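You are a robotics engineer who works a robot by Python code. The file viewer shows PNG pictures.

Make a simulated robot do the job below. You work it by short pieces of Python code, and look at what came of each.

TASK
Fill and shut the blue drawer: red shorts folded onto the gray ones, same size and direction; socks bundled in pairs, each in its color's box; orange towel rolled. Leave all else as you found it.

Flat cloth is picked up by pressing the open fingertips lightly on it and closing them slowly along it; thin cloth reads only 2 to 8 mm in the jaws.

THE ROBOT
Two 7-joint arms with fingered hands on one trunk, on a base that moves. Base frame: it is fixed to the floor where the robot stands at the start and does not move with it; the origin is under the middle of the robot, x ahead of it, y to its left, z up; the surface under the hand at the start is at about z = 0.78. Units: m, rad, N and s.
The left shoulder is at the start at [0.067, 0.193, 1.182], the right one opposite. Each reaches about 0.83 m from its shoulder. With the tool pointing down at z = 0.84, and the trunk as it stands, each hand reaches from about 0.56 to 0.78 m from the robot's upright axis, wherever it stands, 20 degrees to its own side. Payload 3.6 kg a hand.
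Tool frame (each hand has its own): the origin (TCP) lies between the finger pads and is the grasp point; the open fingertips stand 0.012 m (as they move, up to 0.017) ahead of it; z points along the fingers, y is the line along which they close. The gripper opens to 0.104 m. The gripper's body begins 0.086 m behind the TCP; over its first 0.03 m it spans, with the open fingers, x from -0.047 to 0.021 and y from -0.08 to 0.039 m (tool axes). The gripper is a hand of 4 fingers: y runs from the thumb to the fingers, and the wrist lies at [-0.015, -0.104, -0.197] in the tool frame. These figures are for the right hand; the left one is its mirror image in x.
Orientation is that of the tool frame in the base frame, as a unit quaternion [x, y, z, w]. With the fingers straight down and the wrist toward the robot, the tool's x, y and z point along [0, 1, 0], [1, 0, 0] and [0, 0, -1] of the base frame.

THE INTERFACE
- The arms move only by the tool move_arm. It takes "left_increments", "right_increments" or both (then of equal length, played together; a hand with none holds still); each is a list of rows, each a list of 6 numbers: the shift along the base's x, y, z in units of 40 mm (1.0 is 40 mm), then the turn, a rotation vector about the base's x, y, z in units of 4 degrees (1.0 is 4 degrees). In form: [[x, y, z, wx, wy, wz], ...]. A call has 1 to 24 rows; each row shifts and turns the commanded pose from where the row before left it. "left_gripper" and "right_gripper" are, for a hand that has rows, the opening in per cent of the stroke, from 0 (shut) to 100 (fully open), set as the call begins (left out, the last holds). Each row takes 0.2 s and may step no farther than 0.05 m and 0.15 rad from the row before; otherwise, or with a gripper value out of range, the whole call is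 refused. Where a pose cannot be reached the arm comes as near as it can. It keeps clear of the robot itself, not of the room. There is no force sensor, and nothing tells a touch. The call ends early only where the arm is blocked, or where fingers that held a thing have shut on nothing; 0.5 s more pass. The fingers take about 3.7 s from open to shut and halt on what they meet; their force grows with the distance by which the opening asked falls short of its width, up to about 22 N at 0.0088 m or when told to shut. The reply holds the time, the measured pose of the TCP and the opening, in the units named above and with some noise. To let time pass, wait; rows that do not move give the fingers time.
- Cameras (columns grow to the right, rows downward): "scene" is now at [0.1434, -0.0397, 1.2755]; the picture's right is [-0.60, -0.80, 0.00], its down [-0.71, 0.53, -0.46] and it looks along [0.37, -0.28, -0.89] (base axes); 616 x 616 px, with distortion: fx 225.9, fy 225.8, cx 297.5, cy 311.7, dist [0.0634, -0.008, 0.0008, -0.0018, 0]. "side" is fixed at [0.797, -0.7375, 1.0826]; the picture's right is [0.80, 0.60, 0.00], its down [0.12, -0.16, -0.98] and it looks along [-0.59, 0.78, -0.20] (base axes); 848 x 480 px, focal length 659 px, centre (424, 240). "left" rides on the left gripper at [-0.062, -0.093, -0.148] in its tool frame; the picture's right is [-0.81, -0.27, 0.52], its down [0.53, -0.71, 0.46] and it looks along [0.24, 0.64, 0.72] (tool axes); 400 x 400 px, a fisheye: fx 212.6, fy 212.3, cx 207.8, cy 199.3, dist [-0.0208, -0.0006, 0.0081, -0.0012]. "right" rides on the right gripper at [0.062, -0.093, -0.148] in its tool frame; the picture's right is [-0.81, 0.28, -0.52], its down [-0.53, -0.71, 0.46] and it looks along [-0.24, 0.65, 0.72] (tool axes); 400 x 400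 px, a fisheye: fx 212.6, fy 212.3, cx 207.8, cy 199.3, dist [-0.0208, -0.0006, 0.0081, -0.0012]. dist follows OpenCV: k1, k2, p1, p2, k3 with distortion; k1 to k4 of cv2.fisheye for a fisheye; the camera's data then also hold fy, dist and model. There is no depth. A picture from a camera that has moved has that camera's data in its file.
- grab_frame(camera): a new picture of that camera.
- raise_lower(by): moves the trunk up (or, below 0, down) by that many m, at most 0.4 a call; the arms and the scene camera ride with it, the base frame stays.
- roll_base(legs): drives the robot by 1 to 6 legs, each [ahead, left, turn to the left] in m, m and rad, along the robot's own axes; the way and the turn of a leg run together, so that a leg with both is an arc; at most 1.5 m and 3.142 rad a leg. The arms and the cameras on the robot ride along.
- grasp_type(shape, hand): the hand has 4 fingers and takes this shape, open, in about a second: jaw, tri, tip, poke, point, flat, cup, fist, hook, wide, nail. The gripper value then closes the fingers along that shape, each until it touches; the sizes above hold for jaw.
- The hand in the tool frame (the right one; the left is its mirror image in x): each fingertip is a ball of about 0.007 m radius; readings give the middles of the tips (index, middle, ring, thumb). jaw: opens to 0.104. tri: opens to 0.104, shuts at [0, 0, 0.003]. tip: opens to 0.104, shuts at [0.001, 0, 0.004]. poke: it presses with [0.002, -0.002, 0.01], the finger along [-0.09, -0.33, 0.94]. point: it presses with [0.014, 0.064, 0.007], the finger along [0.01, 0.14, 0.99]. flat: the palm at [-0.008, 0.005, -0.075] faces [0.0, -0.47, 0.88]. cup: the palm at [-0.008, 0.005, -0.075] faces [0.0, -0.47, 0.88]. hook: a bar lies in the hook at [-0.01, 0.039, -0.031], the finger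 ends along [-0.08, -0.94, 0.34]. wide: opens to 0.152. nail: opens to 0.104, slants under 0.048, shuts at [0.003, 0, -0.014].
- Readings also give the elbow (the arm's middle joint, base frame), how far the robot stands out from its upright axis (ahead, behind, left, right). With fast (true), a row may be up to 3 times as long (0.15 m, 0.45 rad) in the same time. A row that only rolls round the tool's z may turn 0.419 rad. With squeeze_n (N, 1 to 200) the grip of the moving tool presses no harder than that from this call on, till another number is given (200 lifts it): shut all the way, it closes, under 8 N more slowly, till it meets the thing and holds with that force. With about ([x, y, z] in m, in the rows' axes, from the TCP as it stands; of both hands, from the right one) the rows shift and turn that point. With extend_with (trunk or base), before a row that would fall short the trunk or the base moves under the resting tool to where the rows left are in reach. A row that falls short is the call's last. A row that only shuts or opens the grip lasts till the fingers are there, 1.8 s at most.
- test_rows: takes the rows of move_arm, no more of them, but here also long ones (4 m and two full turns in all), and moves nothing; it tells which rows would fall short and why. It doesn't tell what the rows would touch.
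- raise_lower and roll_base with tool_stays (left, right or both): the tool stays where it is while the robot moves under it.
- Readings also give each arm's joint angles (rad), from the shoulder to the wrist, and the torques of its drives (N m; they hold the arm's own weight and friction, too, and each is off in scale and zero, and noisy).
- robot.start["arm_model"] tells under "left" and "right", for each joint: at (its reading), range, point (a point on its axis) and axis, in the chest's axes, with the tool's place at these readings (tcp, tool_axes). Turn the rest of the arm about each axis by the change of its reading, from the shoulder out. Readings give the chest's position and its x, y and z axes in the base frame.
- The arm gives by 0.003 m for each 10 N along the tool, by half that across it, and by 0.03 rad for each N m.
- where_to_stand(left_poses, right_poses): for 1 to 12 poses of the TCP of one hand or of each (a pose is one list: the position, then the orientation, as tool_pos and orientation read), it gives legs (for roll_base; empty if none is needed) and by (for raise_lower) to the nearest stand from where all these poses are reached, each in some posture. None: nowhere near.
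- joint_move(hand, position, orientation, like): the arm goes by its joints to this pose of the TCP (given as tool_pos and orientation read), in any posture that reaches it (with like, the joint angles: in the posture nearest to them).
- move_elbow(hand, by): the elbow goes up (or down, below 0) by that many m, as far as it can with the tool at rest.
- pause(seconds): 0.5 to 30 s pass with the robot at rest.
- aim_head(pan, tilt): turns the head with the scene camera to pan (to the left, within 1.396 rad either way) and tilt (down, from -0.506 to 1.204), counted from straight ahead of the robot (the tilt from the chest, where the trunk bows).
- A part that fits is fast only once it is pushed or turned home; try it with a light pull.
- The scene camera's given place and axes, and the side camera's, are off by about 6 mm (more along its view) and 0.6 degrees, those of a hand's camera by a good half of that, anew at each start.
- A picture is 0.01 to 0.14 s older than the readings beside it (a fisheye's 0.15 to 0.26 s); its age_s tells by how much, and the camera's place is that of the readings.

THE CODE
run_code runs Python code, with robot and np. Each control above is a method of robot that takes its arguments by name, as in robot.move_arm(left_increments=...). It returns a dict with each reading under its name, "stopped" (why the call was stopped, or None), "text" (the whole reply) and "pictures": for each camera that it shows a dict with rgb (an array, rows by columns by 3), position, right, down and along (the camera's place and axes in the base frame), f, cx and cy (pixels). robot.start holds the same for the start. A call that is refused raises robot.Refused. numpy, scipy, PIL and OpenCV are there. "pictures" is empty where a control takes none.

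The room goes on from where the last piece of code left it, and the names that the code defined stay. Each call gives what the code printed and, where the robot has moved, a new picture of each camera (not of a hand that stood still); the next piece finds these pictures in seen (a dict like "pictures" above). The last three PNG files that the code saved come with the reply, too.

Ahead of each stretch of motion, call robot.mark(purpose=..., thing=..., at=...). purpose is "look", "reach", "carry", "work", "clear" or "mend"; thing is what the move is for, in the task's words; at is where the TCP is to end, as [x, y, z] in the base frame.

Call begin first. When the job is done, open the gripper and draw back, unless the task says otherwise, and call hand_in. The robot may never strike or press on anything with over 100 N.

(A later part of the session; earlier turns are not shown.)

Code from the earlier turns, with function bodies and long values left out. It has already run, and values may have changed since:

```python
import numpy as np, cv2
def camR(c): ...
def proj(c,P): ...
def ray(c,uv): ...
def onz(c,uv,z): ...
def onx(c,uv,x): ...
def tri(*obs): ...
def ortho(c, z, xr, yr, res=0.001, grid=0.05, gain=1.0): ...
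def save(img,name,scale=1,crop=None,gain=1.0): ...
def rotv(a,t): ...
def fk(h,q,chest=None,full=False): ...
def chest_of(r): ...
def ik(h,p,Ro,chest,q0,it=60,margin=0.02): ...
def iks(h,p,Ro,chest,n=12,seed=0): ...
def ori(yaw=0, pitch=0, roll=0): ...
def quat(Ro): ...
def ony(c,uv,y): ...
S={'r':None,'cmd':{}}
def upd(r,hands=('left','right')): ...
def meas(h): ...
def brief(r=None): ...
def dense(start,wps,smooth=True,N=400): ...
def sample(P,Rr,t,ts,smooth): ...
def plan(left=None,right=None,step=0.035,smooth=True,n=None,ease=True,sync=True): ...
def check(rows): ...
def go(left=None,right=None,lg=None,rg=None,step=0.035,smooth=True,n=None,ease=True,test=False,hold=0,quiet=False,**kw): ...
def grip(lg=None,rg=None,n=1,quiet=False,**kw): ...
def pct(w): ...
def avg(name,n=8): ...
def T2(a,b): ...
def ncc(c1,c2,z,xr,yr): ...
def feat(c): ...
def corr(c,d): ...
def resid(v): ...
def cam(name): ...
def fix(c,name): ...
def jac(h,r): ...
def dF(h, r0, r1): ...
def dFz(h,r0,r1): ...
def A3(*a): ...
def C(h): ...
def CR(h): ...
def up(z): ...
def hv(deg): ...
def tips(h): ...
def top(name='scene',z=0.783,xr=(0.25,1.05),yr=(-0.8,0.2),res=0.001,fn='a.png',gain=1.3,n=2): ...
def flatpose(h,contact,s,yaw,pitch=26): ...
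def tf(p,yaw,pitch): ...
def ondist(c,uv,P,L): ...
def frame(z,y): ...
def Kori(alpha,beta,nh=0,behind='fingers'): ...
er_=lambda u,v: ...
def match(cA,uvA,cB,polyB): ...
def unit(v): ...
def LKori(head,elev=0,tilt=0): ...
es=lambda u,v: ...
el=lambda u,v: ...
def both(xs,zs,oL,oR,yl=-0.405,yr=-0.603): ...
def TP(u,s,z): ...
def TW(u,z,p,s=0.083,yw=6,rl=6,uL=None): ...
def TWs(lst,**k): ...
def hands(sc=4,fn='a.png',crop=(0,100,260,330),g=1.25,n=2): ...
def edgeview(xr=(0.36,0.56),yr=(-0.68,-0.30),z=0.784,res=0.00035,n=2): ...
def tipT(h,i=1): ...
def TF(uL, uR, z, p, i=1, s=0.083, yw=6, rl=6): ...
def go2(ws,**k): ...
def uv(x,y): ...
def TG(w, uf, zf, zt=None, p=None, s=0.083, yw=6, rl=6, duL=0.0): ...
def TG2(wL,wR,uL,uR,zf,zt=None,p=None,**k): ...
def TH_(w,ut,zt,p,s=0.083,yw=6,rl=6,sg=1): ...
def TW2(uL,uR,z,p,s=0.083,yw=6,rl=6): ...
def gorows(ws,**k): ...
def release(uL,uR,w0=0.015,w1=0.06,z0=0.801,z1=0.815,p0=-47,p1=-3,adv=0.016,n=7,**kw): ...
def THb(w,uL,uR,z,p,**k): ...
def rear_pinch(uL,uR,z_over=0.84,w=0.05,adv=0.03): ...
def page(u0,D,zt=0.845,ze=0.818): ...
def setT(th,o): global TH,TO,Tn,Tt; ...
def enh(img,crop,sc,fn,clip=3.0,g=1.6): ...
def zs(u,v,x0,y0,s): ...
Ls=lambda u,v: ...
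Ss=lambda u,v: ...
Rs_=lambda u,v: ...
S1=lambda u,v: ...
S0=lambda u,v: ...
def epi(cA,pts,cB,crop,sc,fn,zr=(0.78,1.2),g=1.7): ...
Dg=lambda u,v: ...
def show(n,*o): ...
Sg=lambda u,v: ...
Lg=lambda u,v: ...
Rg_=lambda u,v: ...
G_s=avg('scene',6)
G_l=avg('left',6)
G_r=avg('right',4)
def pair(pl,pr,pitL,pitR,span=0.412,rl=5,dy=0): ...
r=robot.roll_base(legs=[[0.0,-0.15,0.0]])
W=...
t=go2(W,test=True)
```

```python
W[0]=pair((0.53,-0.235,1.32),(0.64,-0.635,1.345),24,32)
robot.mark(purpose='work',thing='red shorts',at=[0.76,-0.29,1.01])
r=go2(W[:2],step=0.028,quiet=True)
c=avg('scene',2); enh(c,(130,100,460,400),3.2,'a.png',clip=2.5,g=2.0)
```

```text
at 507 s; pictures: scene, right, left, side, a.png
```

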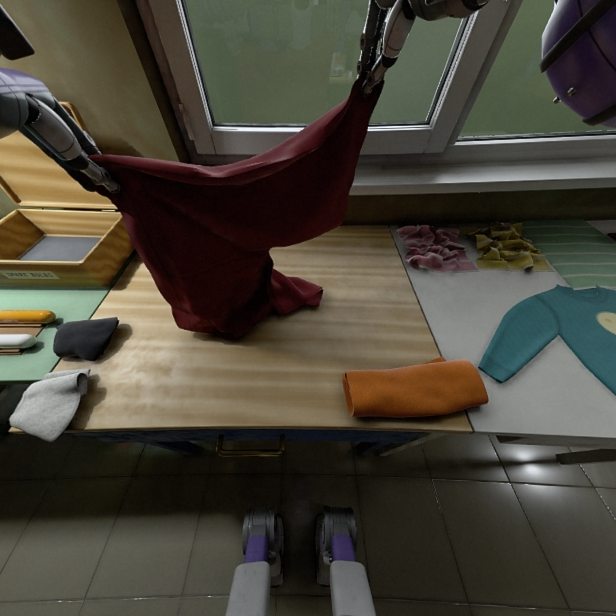

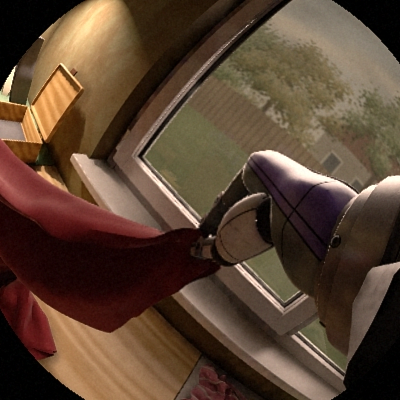

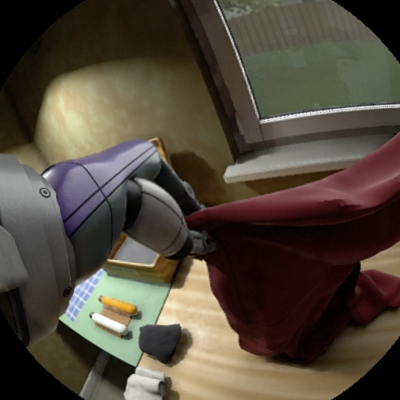

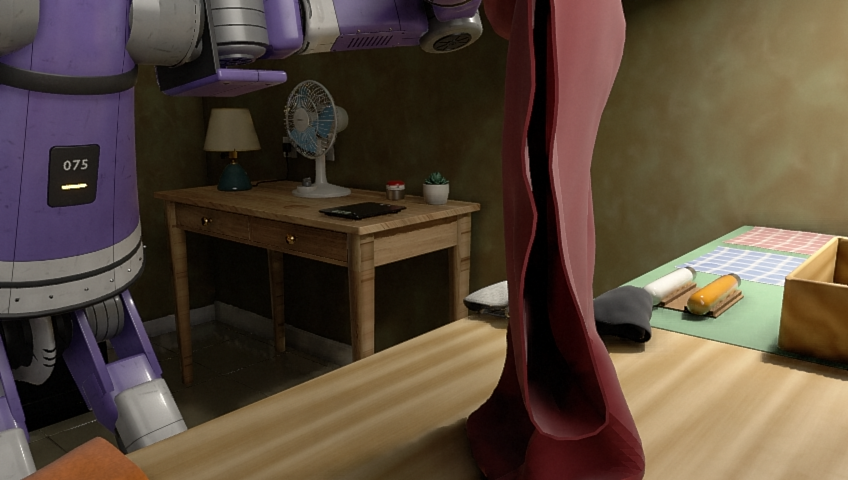

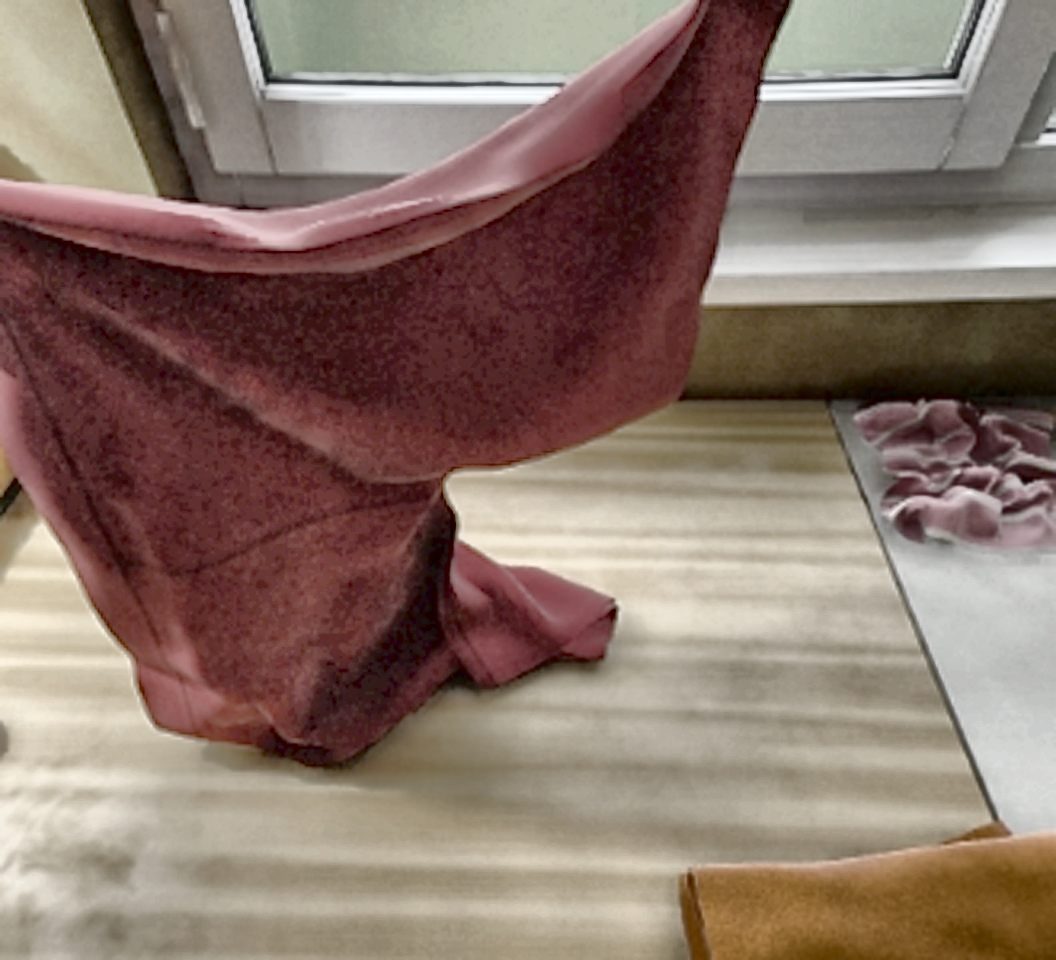

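```python
WA=[pair((0.57,-0.17,1.30),(0.68,-0.57,1.33),22,32),pair((0.65,-0.18,1.39),(0.71,-0.595,1.40),30,36,span=0.42),pair((0.775,-0.185,1.39),(0.785,-0.605,1.395),44,45,span=0.428)]
WB=[pair((0.775,-0.15,1.32),(0.775,-0.575,1.335),42,44,span=0.428),pair((0.77,-0.065,1.16),(0.735,-0.485,1.20),38,38,span=0.428),pair((0.60,-0.05,0.975),(0.60,-0.47,1.065),28,28,span=0.428),pair((0.44,-0.05,0.81),(0.35,-0.465,0.815),35,35,span=0.428)]
t=go2(WA+WB,test=True)
```

```text
rows 37 every row is in reach
left fingertips at the last pose, as now bent (base frame): [[0.444, -0.055, 0.81], [0.446, -0.04, 0.806], [0.447, -0.022, 0.808], [0.434, -0.047, 0.802]]
right fingertips at the last pose, as now bent (base frame): [[0.357, -0.465, 0.815], [0.351, -0.479, 0.811], [0.344, -0.494, 0.813], [0.345, -0.465, 0.807]]
at 508 s; pictures: scene, side
```

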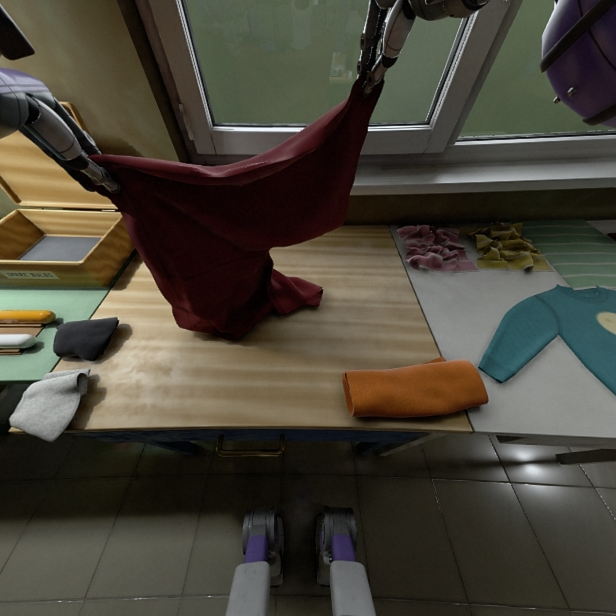

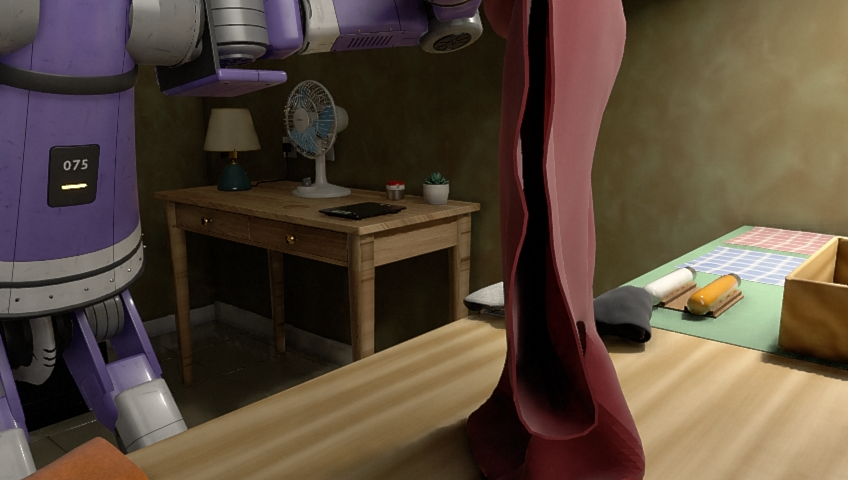

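```python
robot.mark(purpose='mend',thing='red shorts',at=[0.78,-0.39,1.39])
r=go2(WA,step=0.028,quiet=True)
c=avg('scene',1); enh(c,(130,0,500,330),3,'a.png',clip=2.5,g=2.2)
```

```text
at 511 s; pictures: scene, right, left, side, a.png
```

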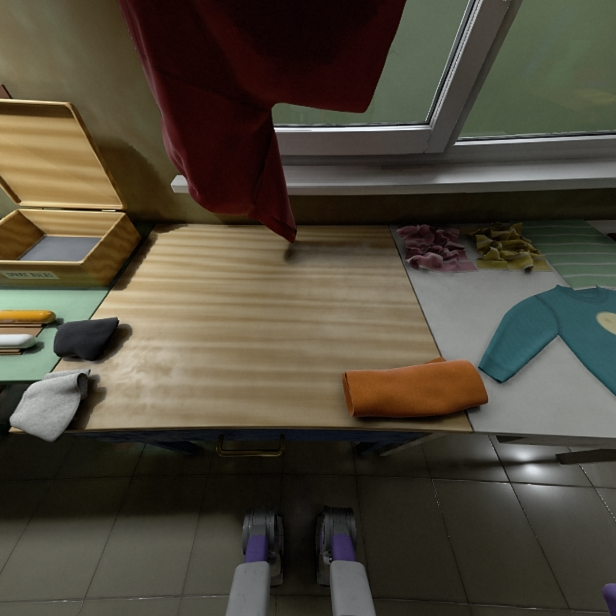

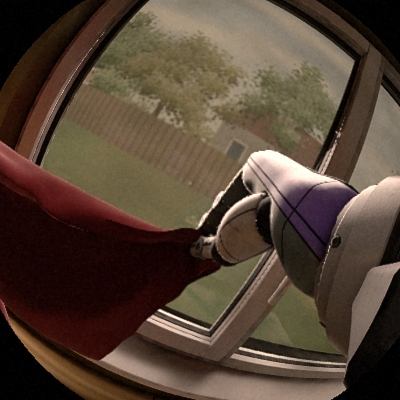

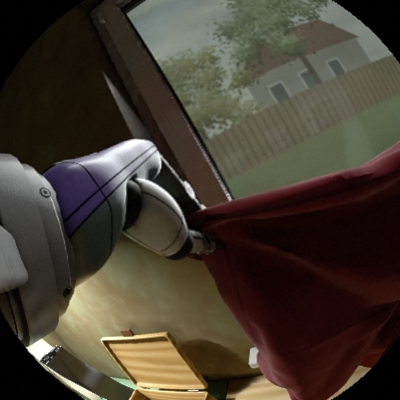

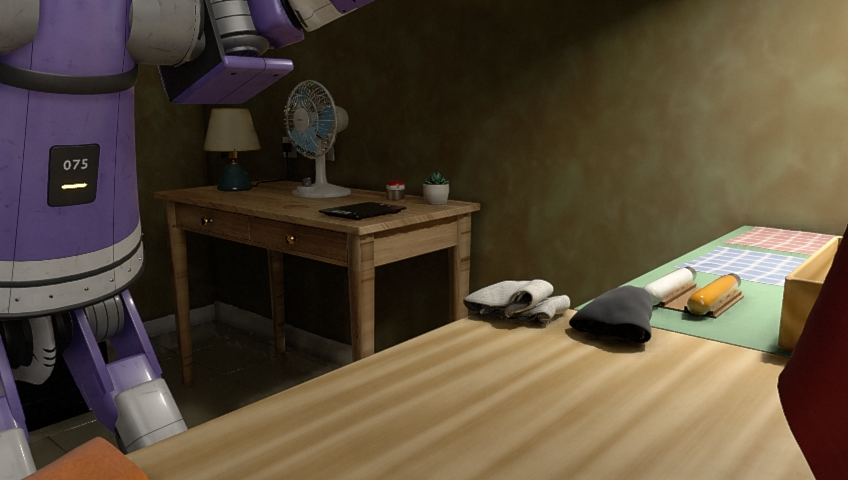

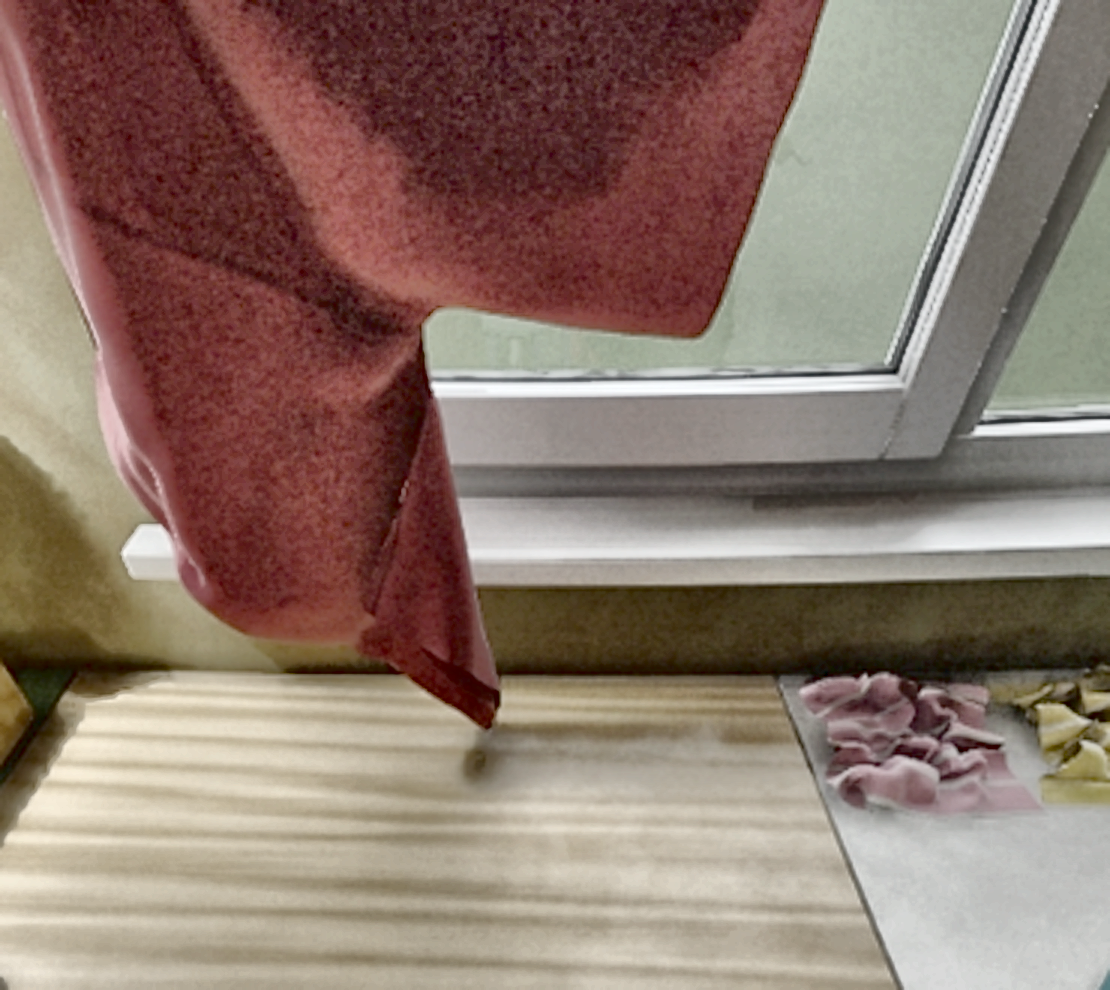

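```python
r=robot.pause(seconds=4); S['r']=r
c=r['pictures'].get('scene') or cam('scene'); enh(c,(130,0,500,330),2.2,'b.png',clip=2.5,g=2.2)
WB[0]=pair((0.775,-0.145,1.32),(0.772,-0.57,1.335),42,44,span=0.43)
WB[1]=pair((0.765,-0.06,1.165),(0.73,-0.485,1.205),38,38,span=0.43)
robot.mark(purpose='work',thing='red shorts',at=[0.395,-0.26,0.81])
r=go2(WB[:2],step=0.028,quiet=True)
c=avg('scene',2); enh(c,(110,100,440,400),3.2,'a.png',clip=2.5,g=2.0)
```

```text
at 521 s; pictures: scene, right, left, side, b.png, a.png
```

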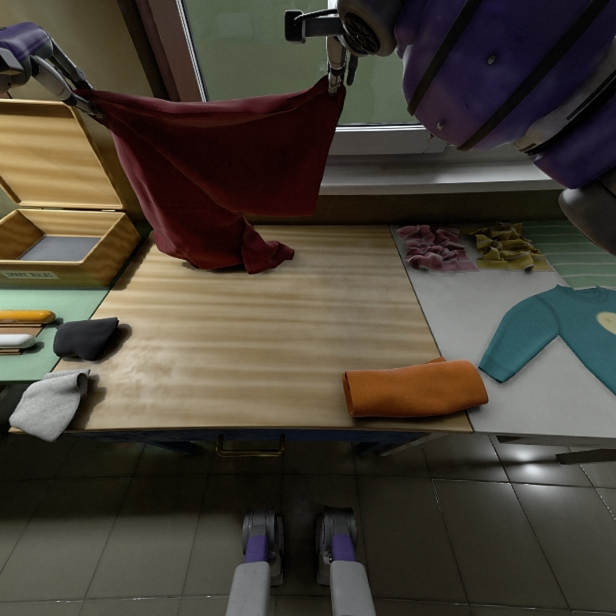

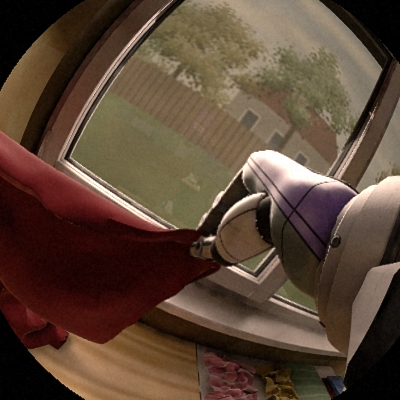

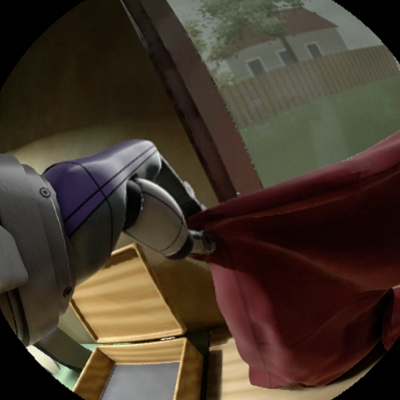

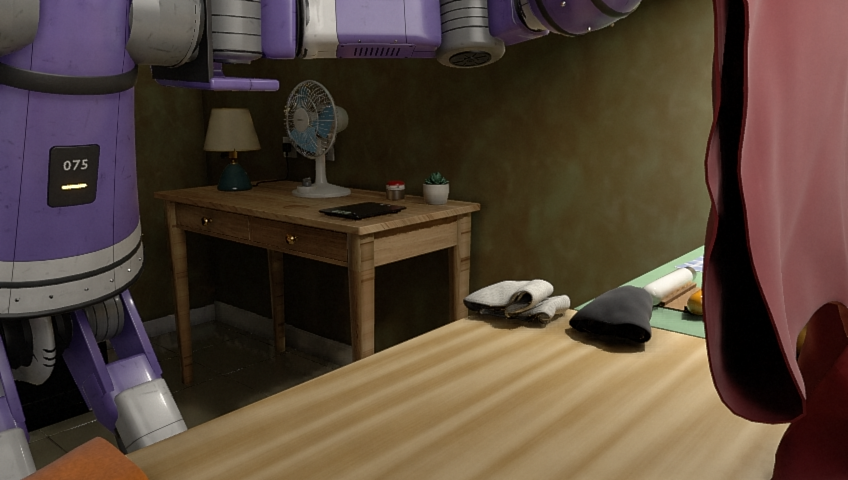

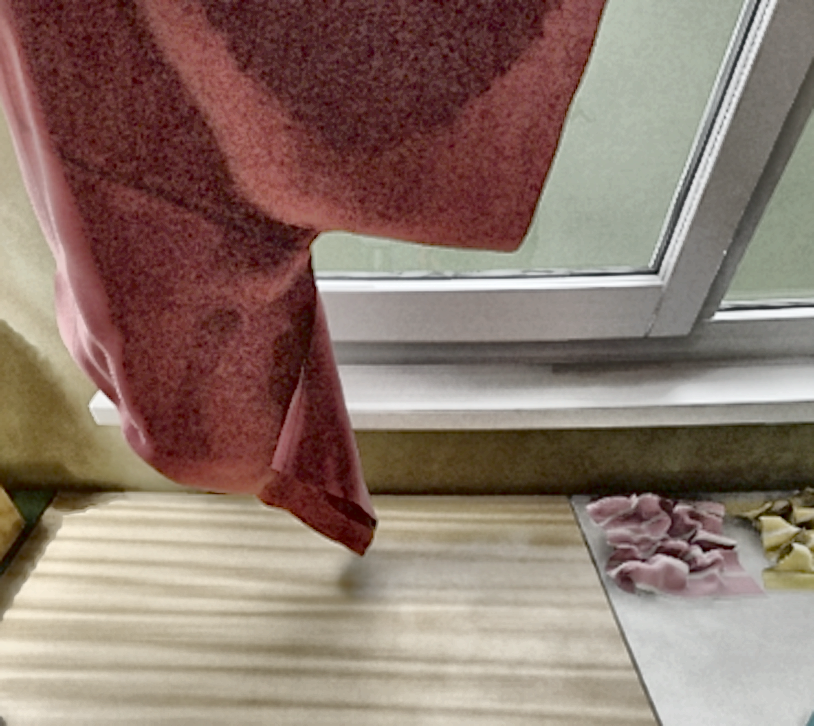

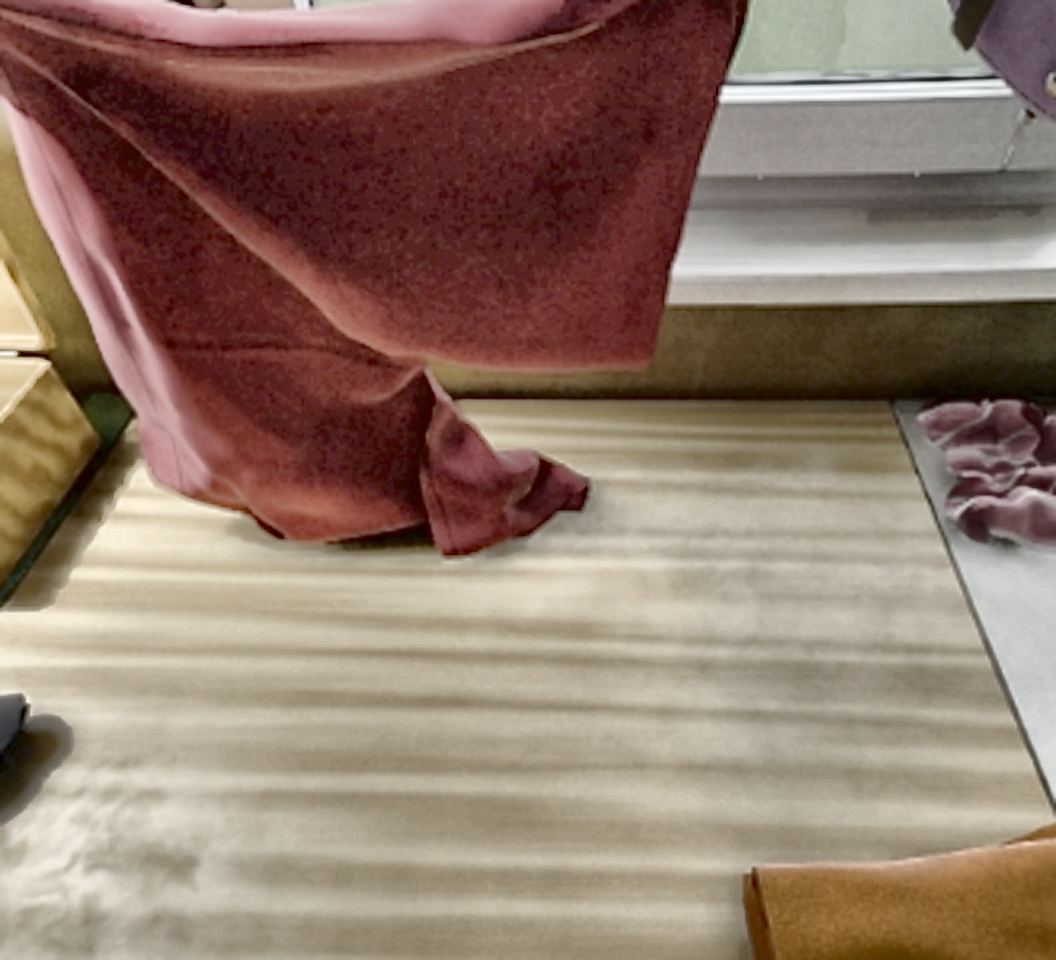

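```python
WB[2]=pair((0.60,-0.045,0.995),(0.565,-0.465,1.08),28,28,span=0.434)
wm=pair((0.515,-0.045,0.90),(0.46,-0.465,0.945),30,30,span=0.436)
r=go2([WB[2],wm],step=0.026,quiet=True)
c=avg('scene',2); enh(c,(90,180,420,440),3.2,'a.png',clip=2.5,g=1.8)
```

```text
at 526 s; pictures: scene, right, left, side, a.png
```

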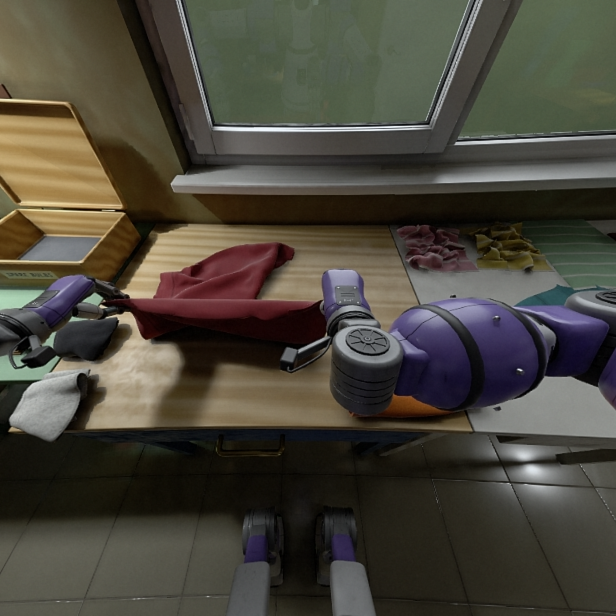

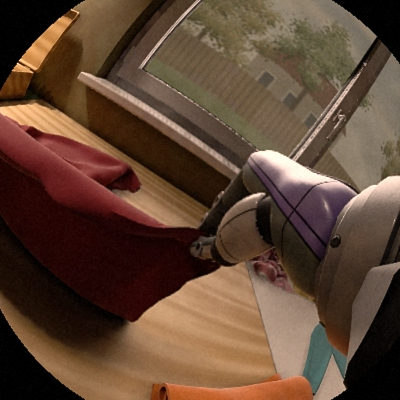

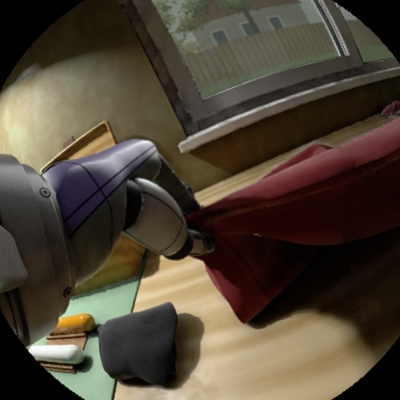

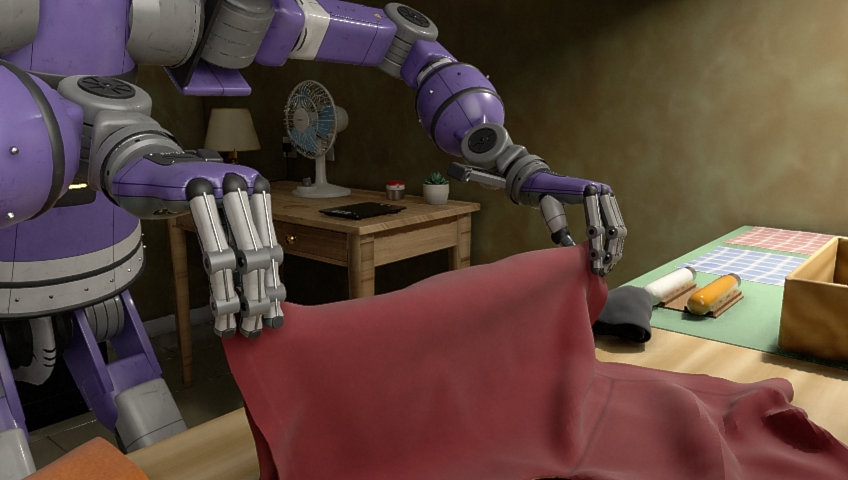

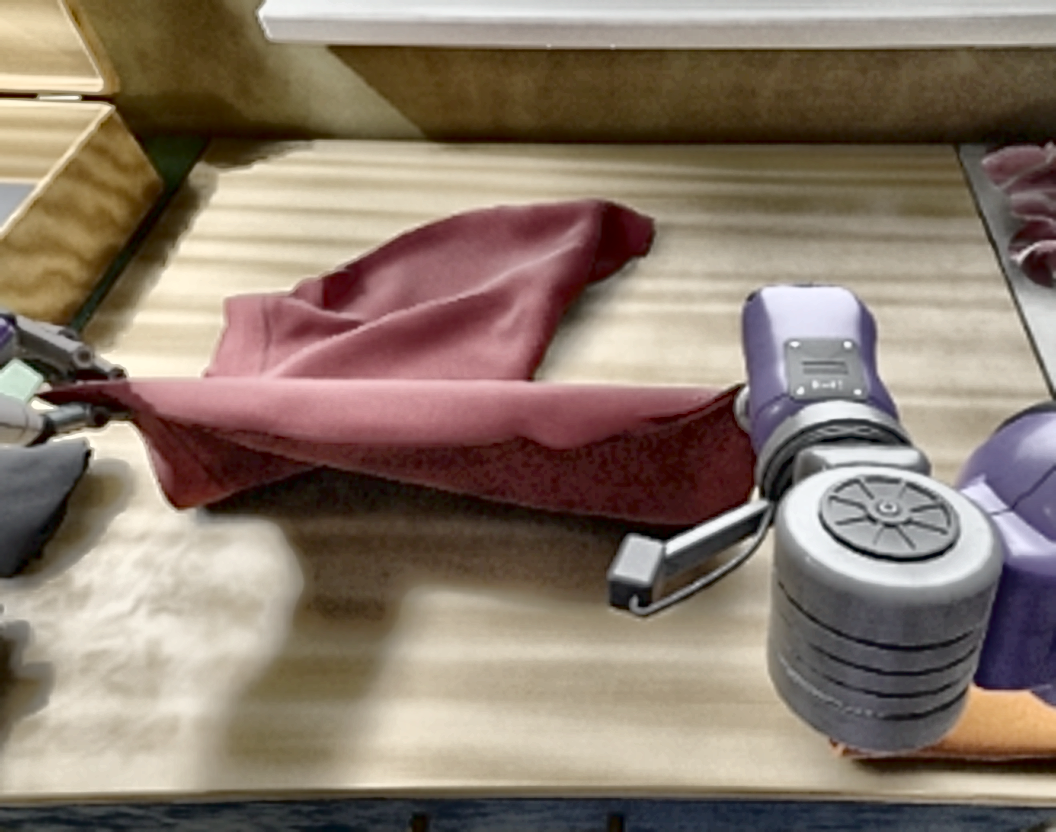

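```python
c=top('scene',0.788,(0.28,0.92),(-0.6,0.12),0.0007,'a.png',1.6,3)
d=avg('side',2); print(onz(d,(612,378),0.788),onz(d,(588,430),0.788),onz(d,(570,462),0.788))
for xr,pr in ((0.32,35),(0.32,20),(0.335,35)):
    WC=[pair((0.43,-0.045,0.86),(0.36,-0.465,0.875),30,30,span=0.436),pair((0.385,-0.045,0.84),(xr-0.01,-0.465,0.845),30,pr,span=0.436),pair((0.405,-0.045,0.80),(xr+0.01,-0.465,0.80),35,pr,span=0.43)]
    t=go2(WC,test=True)
```

```text
[ 0.55776309 -0.07601898  0.788     ] [ 0.58397428 -0.20215108  0.788     ] [ 0.59416824 -0.26321148  0.788     ]
rows 7 every row is in reach
left fingertips at the last pose, as now bent (base frame): [[0.409, -0.05, 0.8], [0.411, -0.034, 0.796], [0.411, -0.017, 0.798], [0.399, -0.042, 0.792]]
right fingertips at the last pose, as now bent (base frame): [[0.338, -0.465, 0.799], [0.331, -0.479, 0.795], [0.326, -0.495, 0.797], [0.325, -0.466, 0.792]]
rows 7 right hand would fall short: row 5 (row 5: joint 4 at its end (1 is at the shoulder); short by 0.03 m and 0.087 rad; another posture of the arm reaches the last pose; with extend_with the robot looks for a place from which the rows are in reach)
left fingertips at the last pose, as now bent (base frame): [[0.409, -0.05, 0.8], [0.411, -0.034, 0.796], [0.411, -0.017, 0.798], [0.399, -0.042, 0.792]]
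right fingertips at the last pose, as now bent (base frame): [[0.337, -0.465, 0.797], [0.33, -0.479, 0.794], [0.326, -0.495, 0.797], [0.323, -0.465, 0.793]]
rows 7 every row is in reach
left fingertips at the last pose, as now bent (base frame): [[0.41, -0.049, 0.8], [0.41, -0.033, 0.796], [0.41, -0.015, 0.798], [0.399, -0.041, 0.792]]
right fingertips at the last pose, as now bent (base frame): [[0.352, -0.466, 0.799], [0.347, -0.48, 0.795], [0.341, -0.496, 0.797], [0.34, -0.467, 0.792]]
at 527 s; pictures: scene, side, a.png
```

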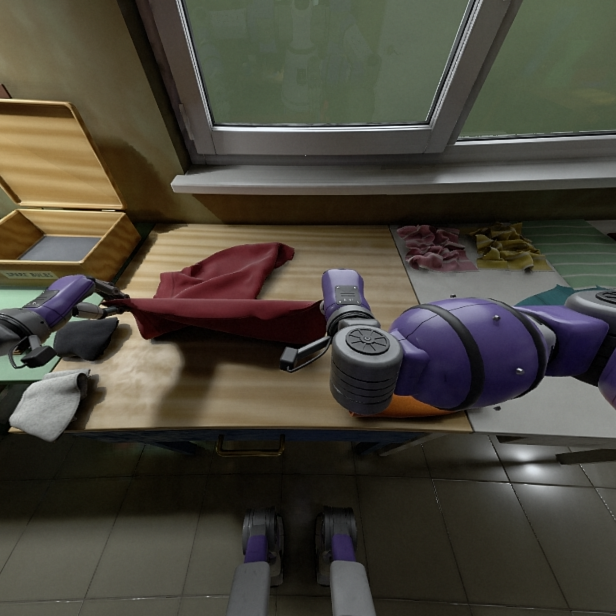

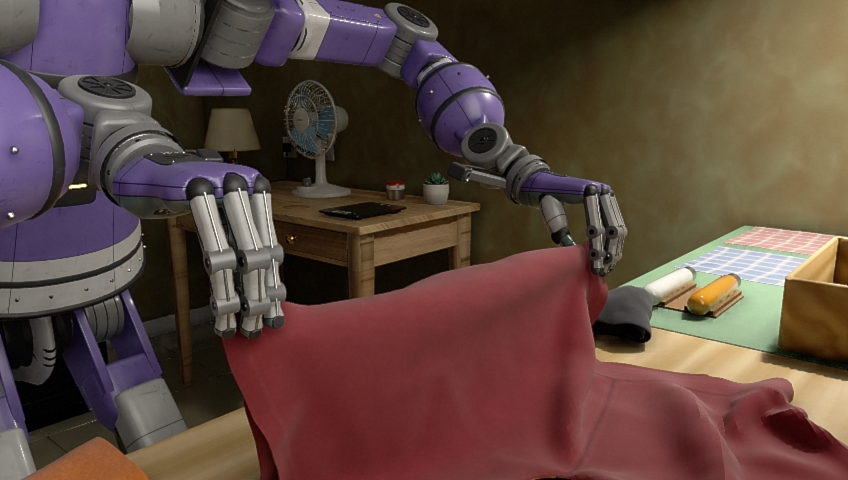

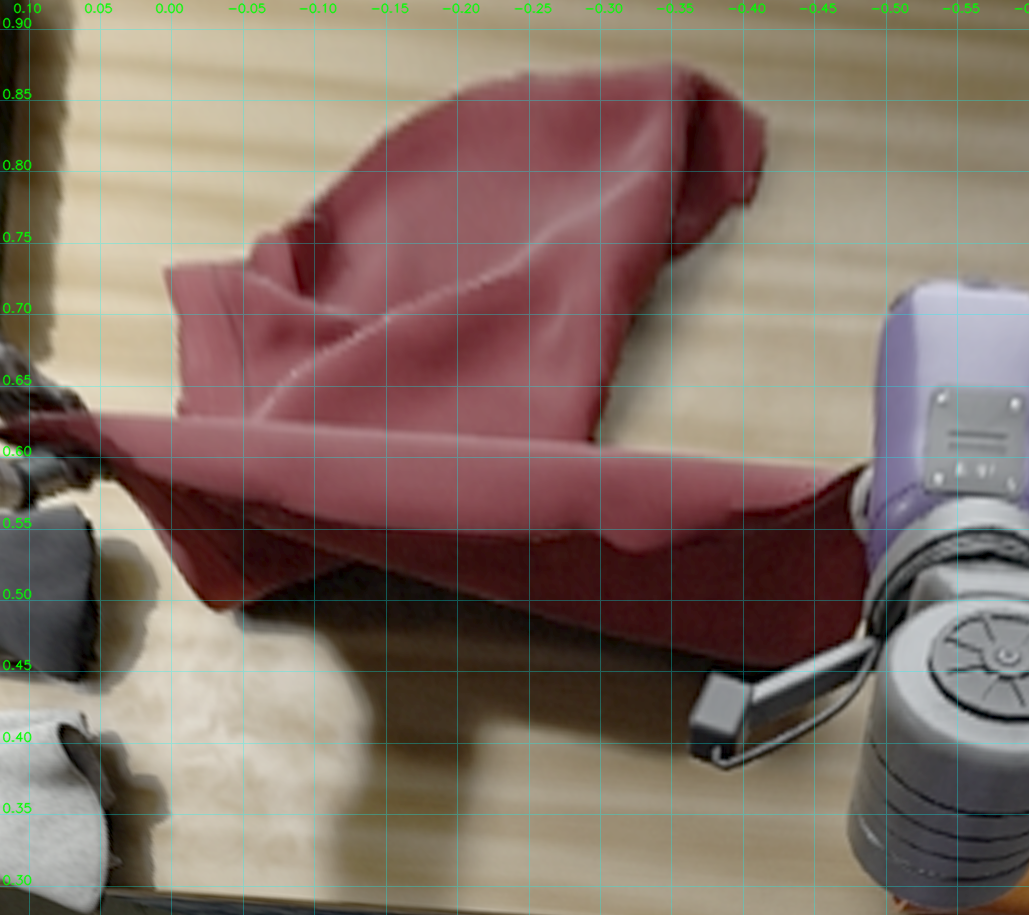

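```python
WC=[pair((0.425,-0.042,0.865),(0.375,-0.465,0.885),30,32,span=0.436),pair((0.365,-0.035,0.84),(0.318,-0.463,0.845),32,38,span=0.436)]
t=go2(WC,test=True)
if 'every row' in t['text']:
    r=go2(WC,step=0.026,quiet=True)
    cl,cr=hands(crop=(0,100,260,400),sc=3.4,g=1.7)
    c=avg('scene',2); enh(c,(60,220,390,450),3.2,'a.png',clip=2.5,g=1.8)
```

```text
rows 5 every row is in reach
left fingertips at the last pose, as now bent (base frame): [[0.37, -0.039, 0.84], [0.37, -0.023, 0.836], [0.369, -0.006, 0.838], [0.358, -0.032, 0.833]]
right fingertips at the last pose, as now bent (base frame): [[0.325, -0.463, 0.845], [0.32, -0.478, 0.84], [0.315, -0.494, 0.842], [0.314, -0.465, 0.837]]
at 529 s; pictures: scene, right, left, side, b.png, c.png, a.png
```

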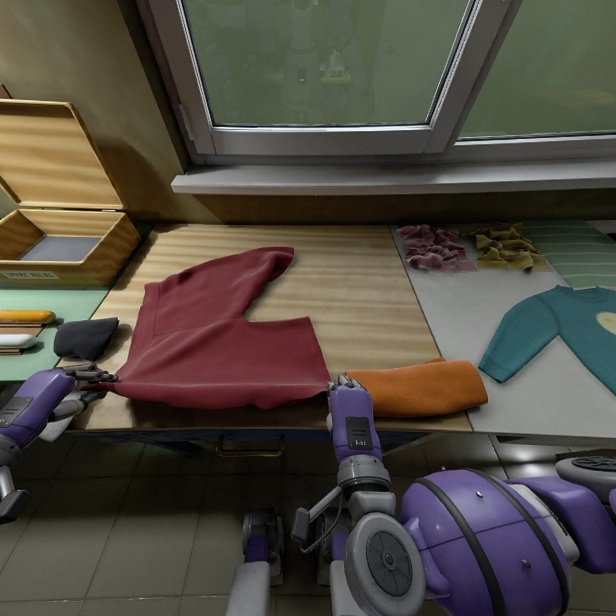

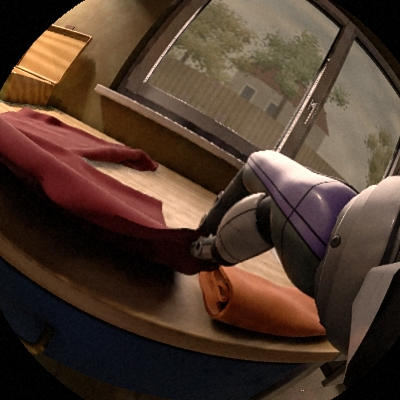

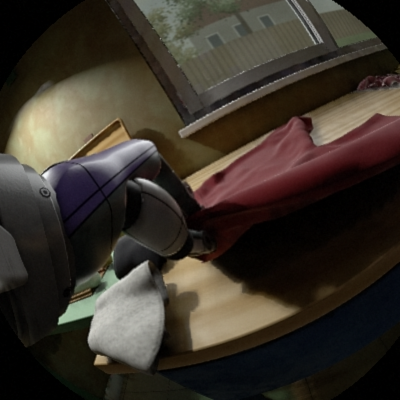

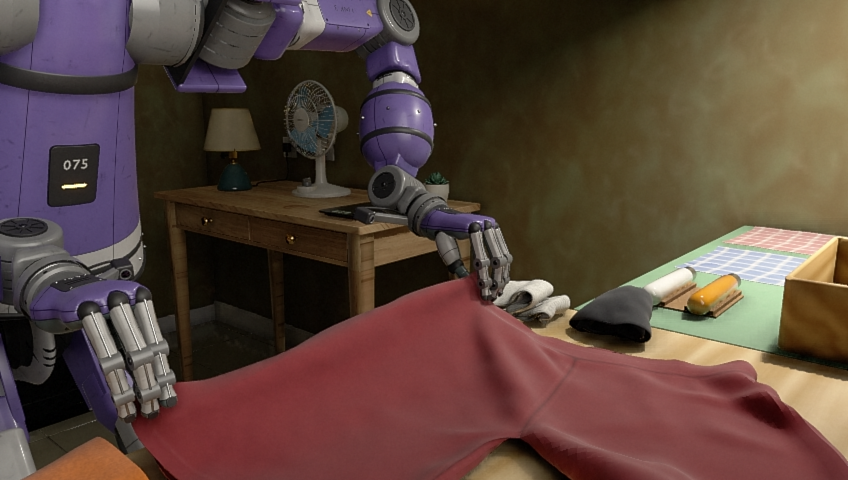

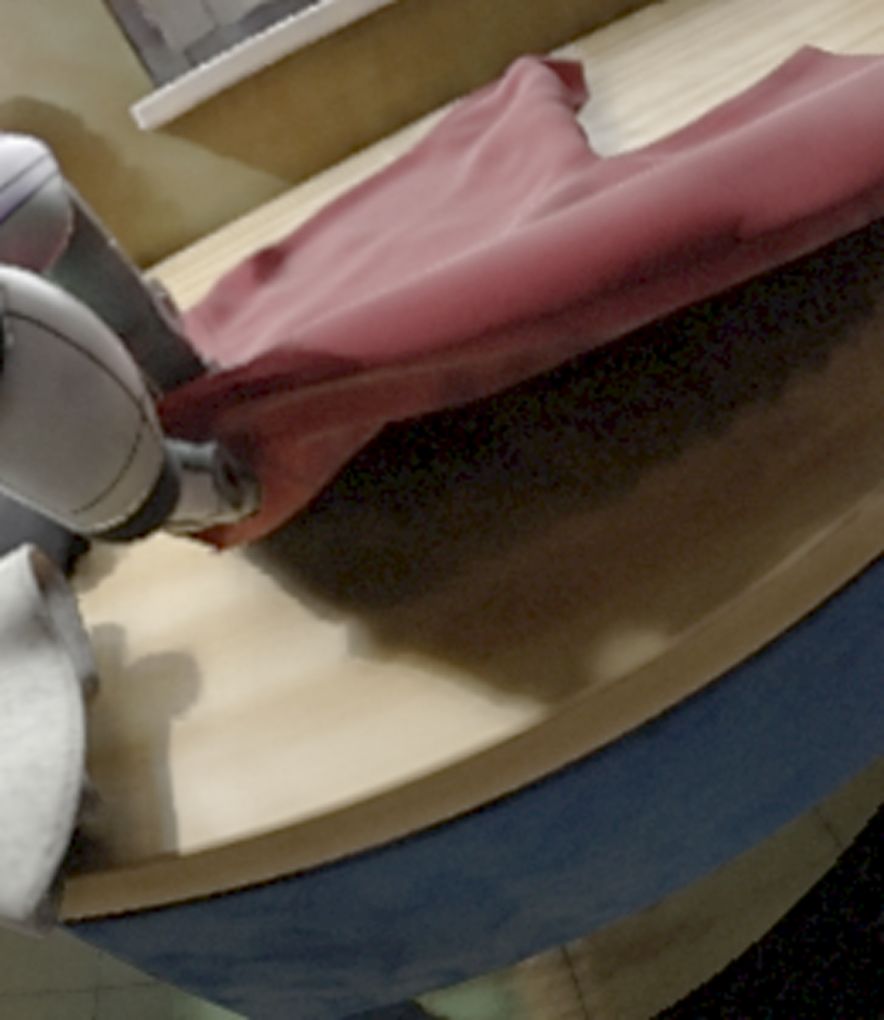

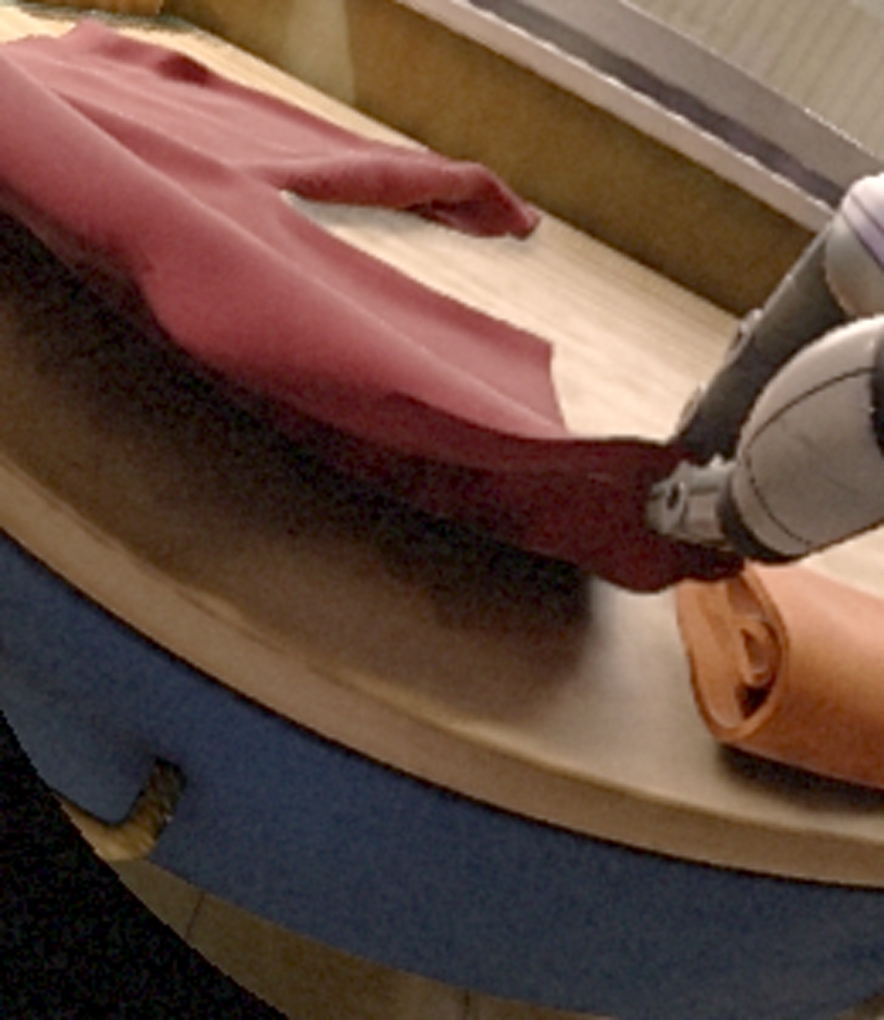

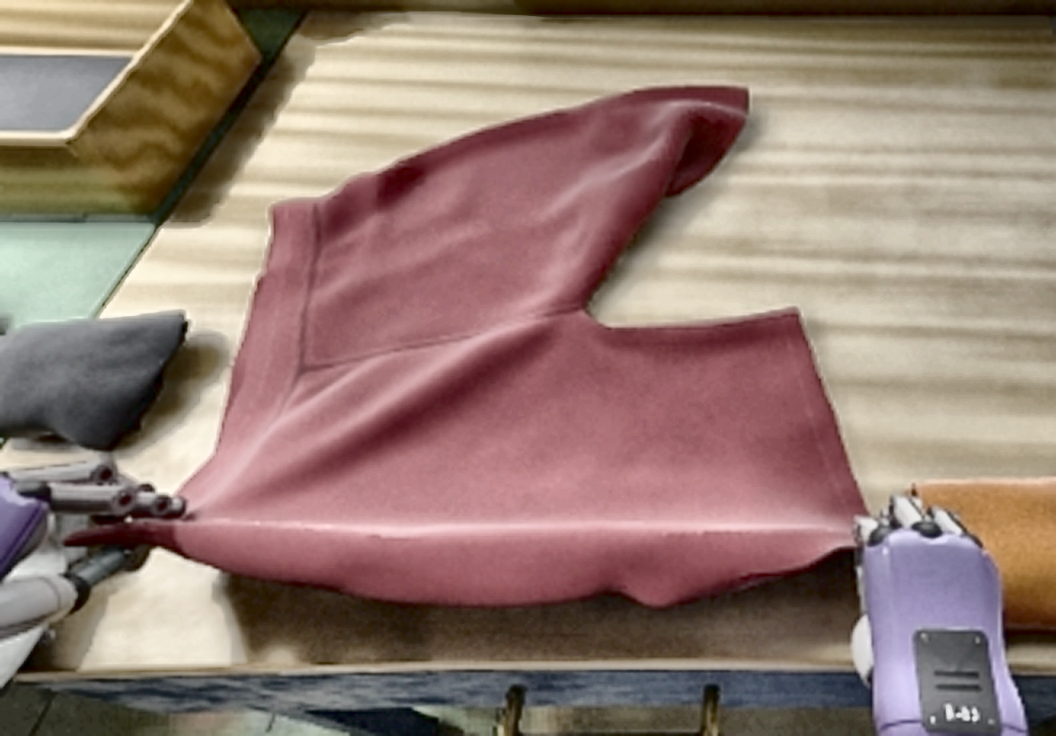

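```python
w1=pair((0.372,-0.03,0.803),(0.326,-0.458,0.803),32,38,span=0.428)
w2=pair((0.366,-0.03,0.809),(0.321,-0.458,0.809),30,37,span=0.428)
w3=pair((0.35,-0.035,0.845),(0.312,-0.456,0.85),28,38,span=0.423)
t=go2([w1,w2,w3],test=True)
if 'every row' in t['text']:
    r=go2([w1],step=0.018,quiet=True)
    robot.mark(purpose='clear',thing='red shorts',at=[0.33,-0.245,0.85])
    r=go2([w2],n=3,lg=pct(0.04),rg=pct(0.04),quiet=True)
    r=go2([w3],n=3,quiet=True)
    cl,cr=hands(crop=(0,100,260,400),sc=3,g=1.7)
    c=top('scene',0.788,(0.24,0.92),(-0.6,0.12),0.0007,'a.png',1.6,3)
```

```text
rows 3 every row is in reach
left fingertips at the last pose, as now bent (base frame): [[0.354, -0.042, 0.844], [0.354, -0.026, 0.841], [0.353, -0.008, 0.843], [0.342, -0.036, 0.838]]
right fingertips at the last pose, as now bent (base frame): [[0.32, -0.454, 0.849], [0.315, -0.468, 0.845], [0.31, -0.484, 0.847], [0.308, -0.455, 0.841]]
at 533 s; pictures: scene, right, left, side, b.png, c.png, a.png
```

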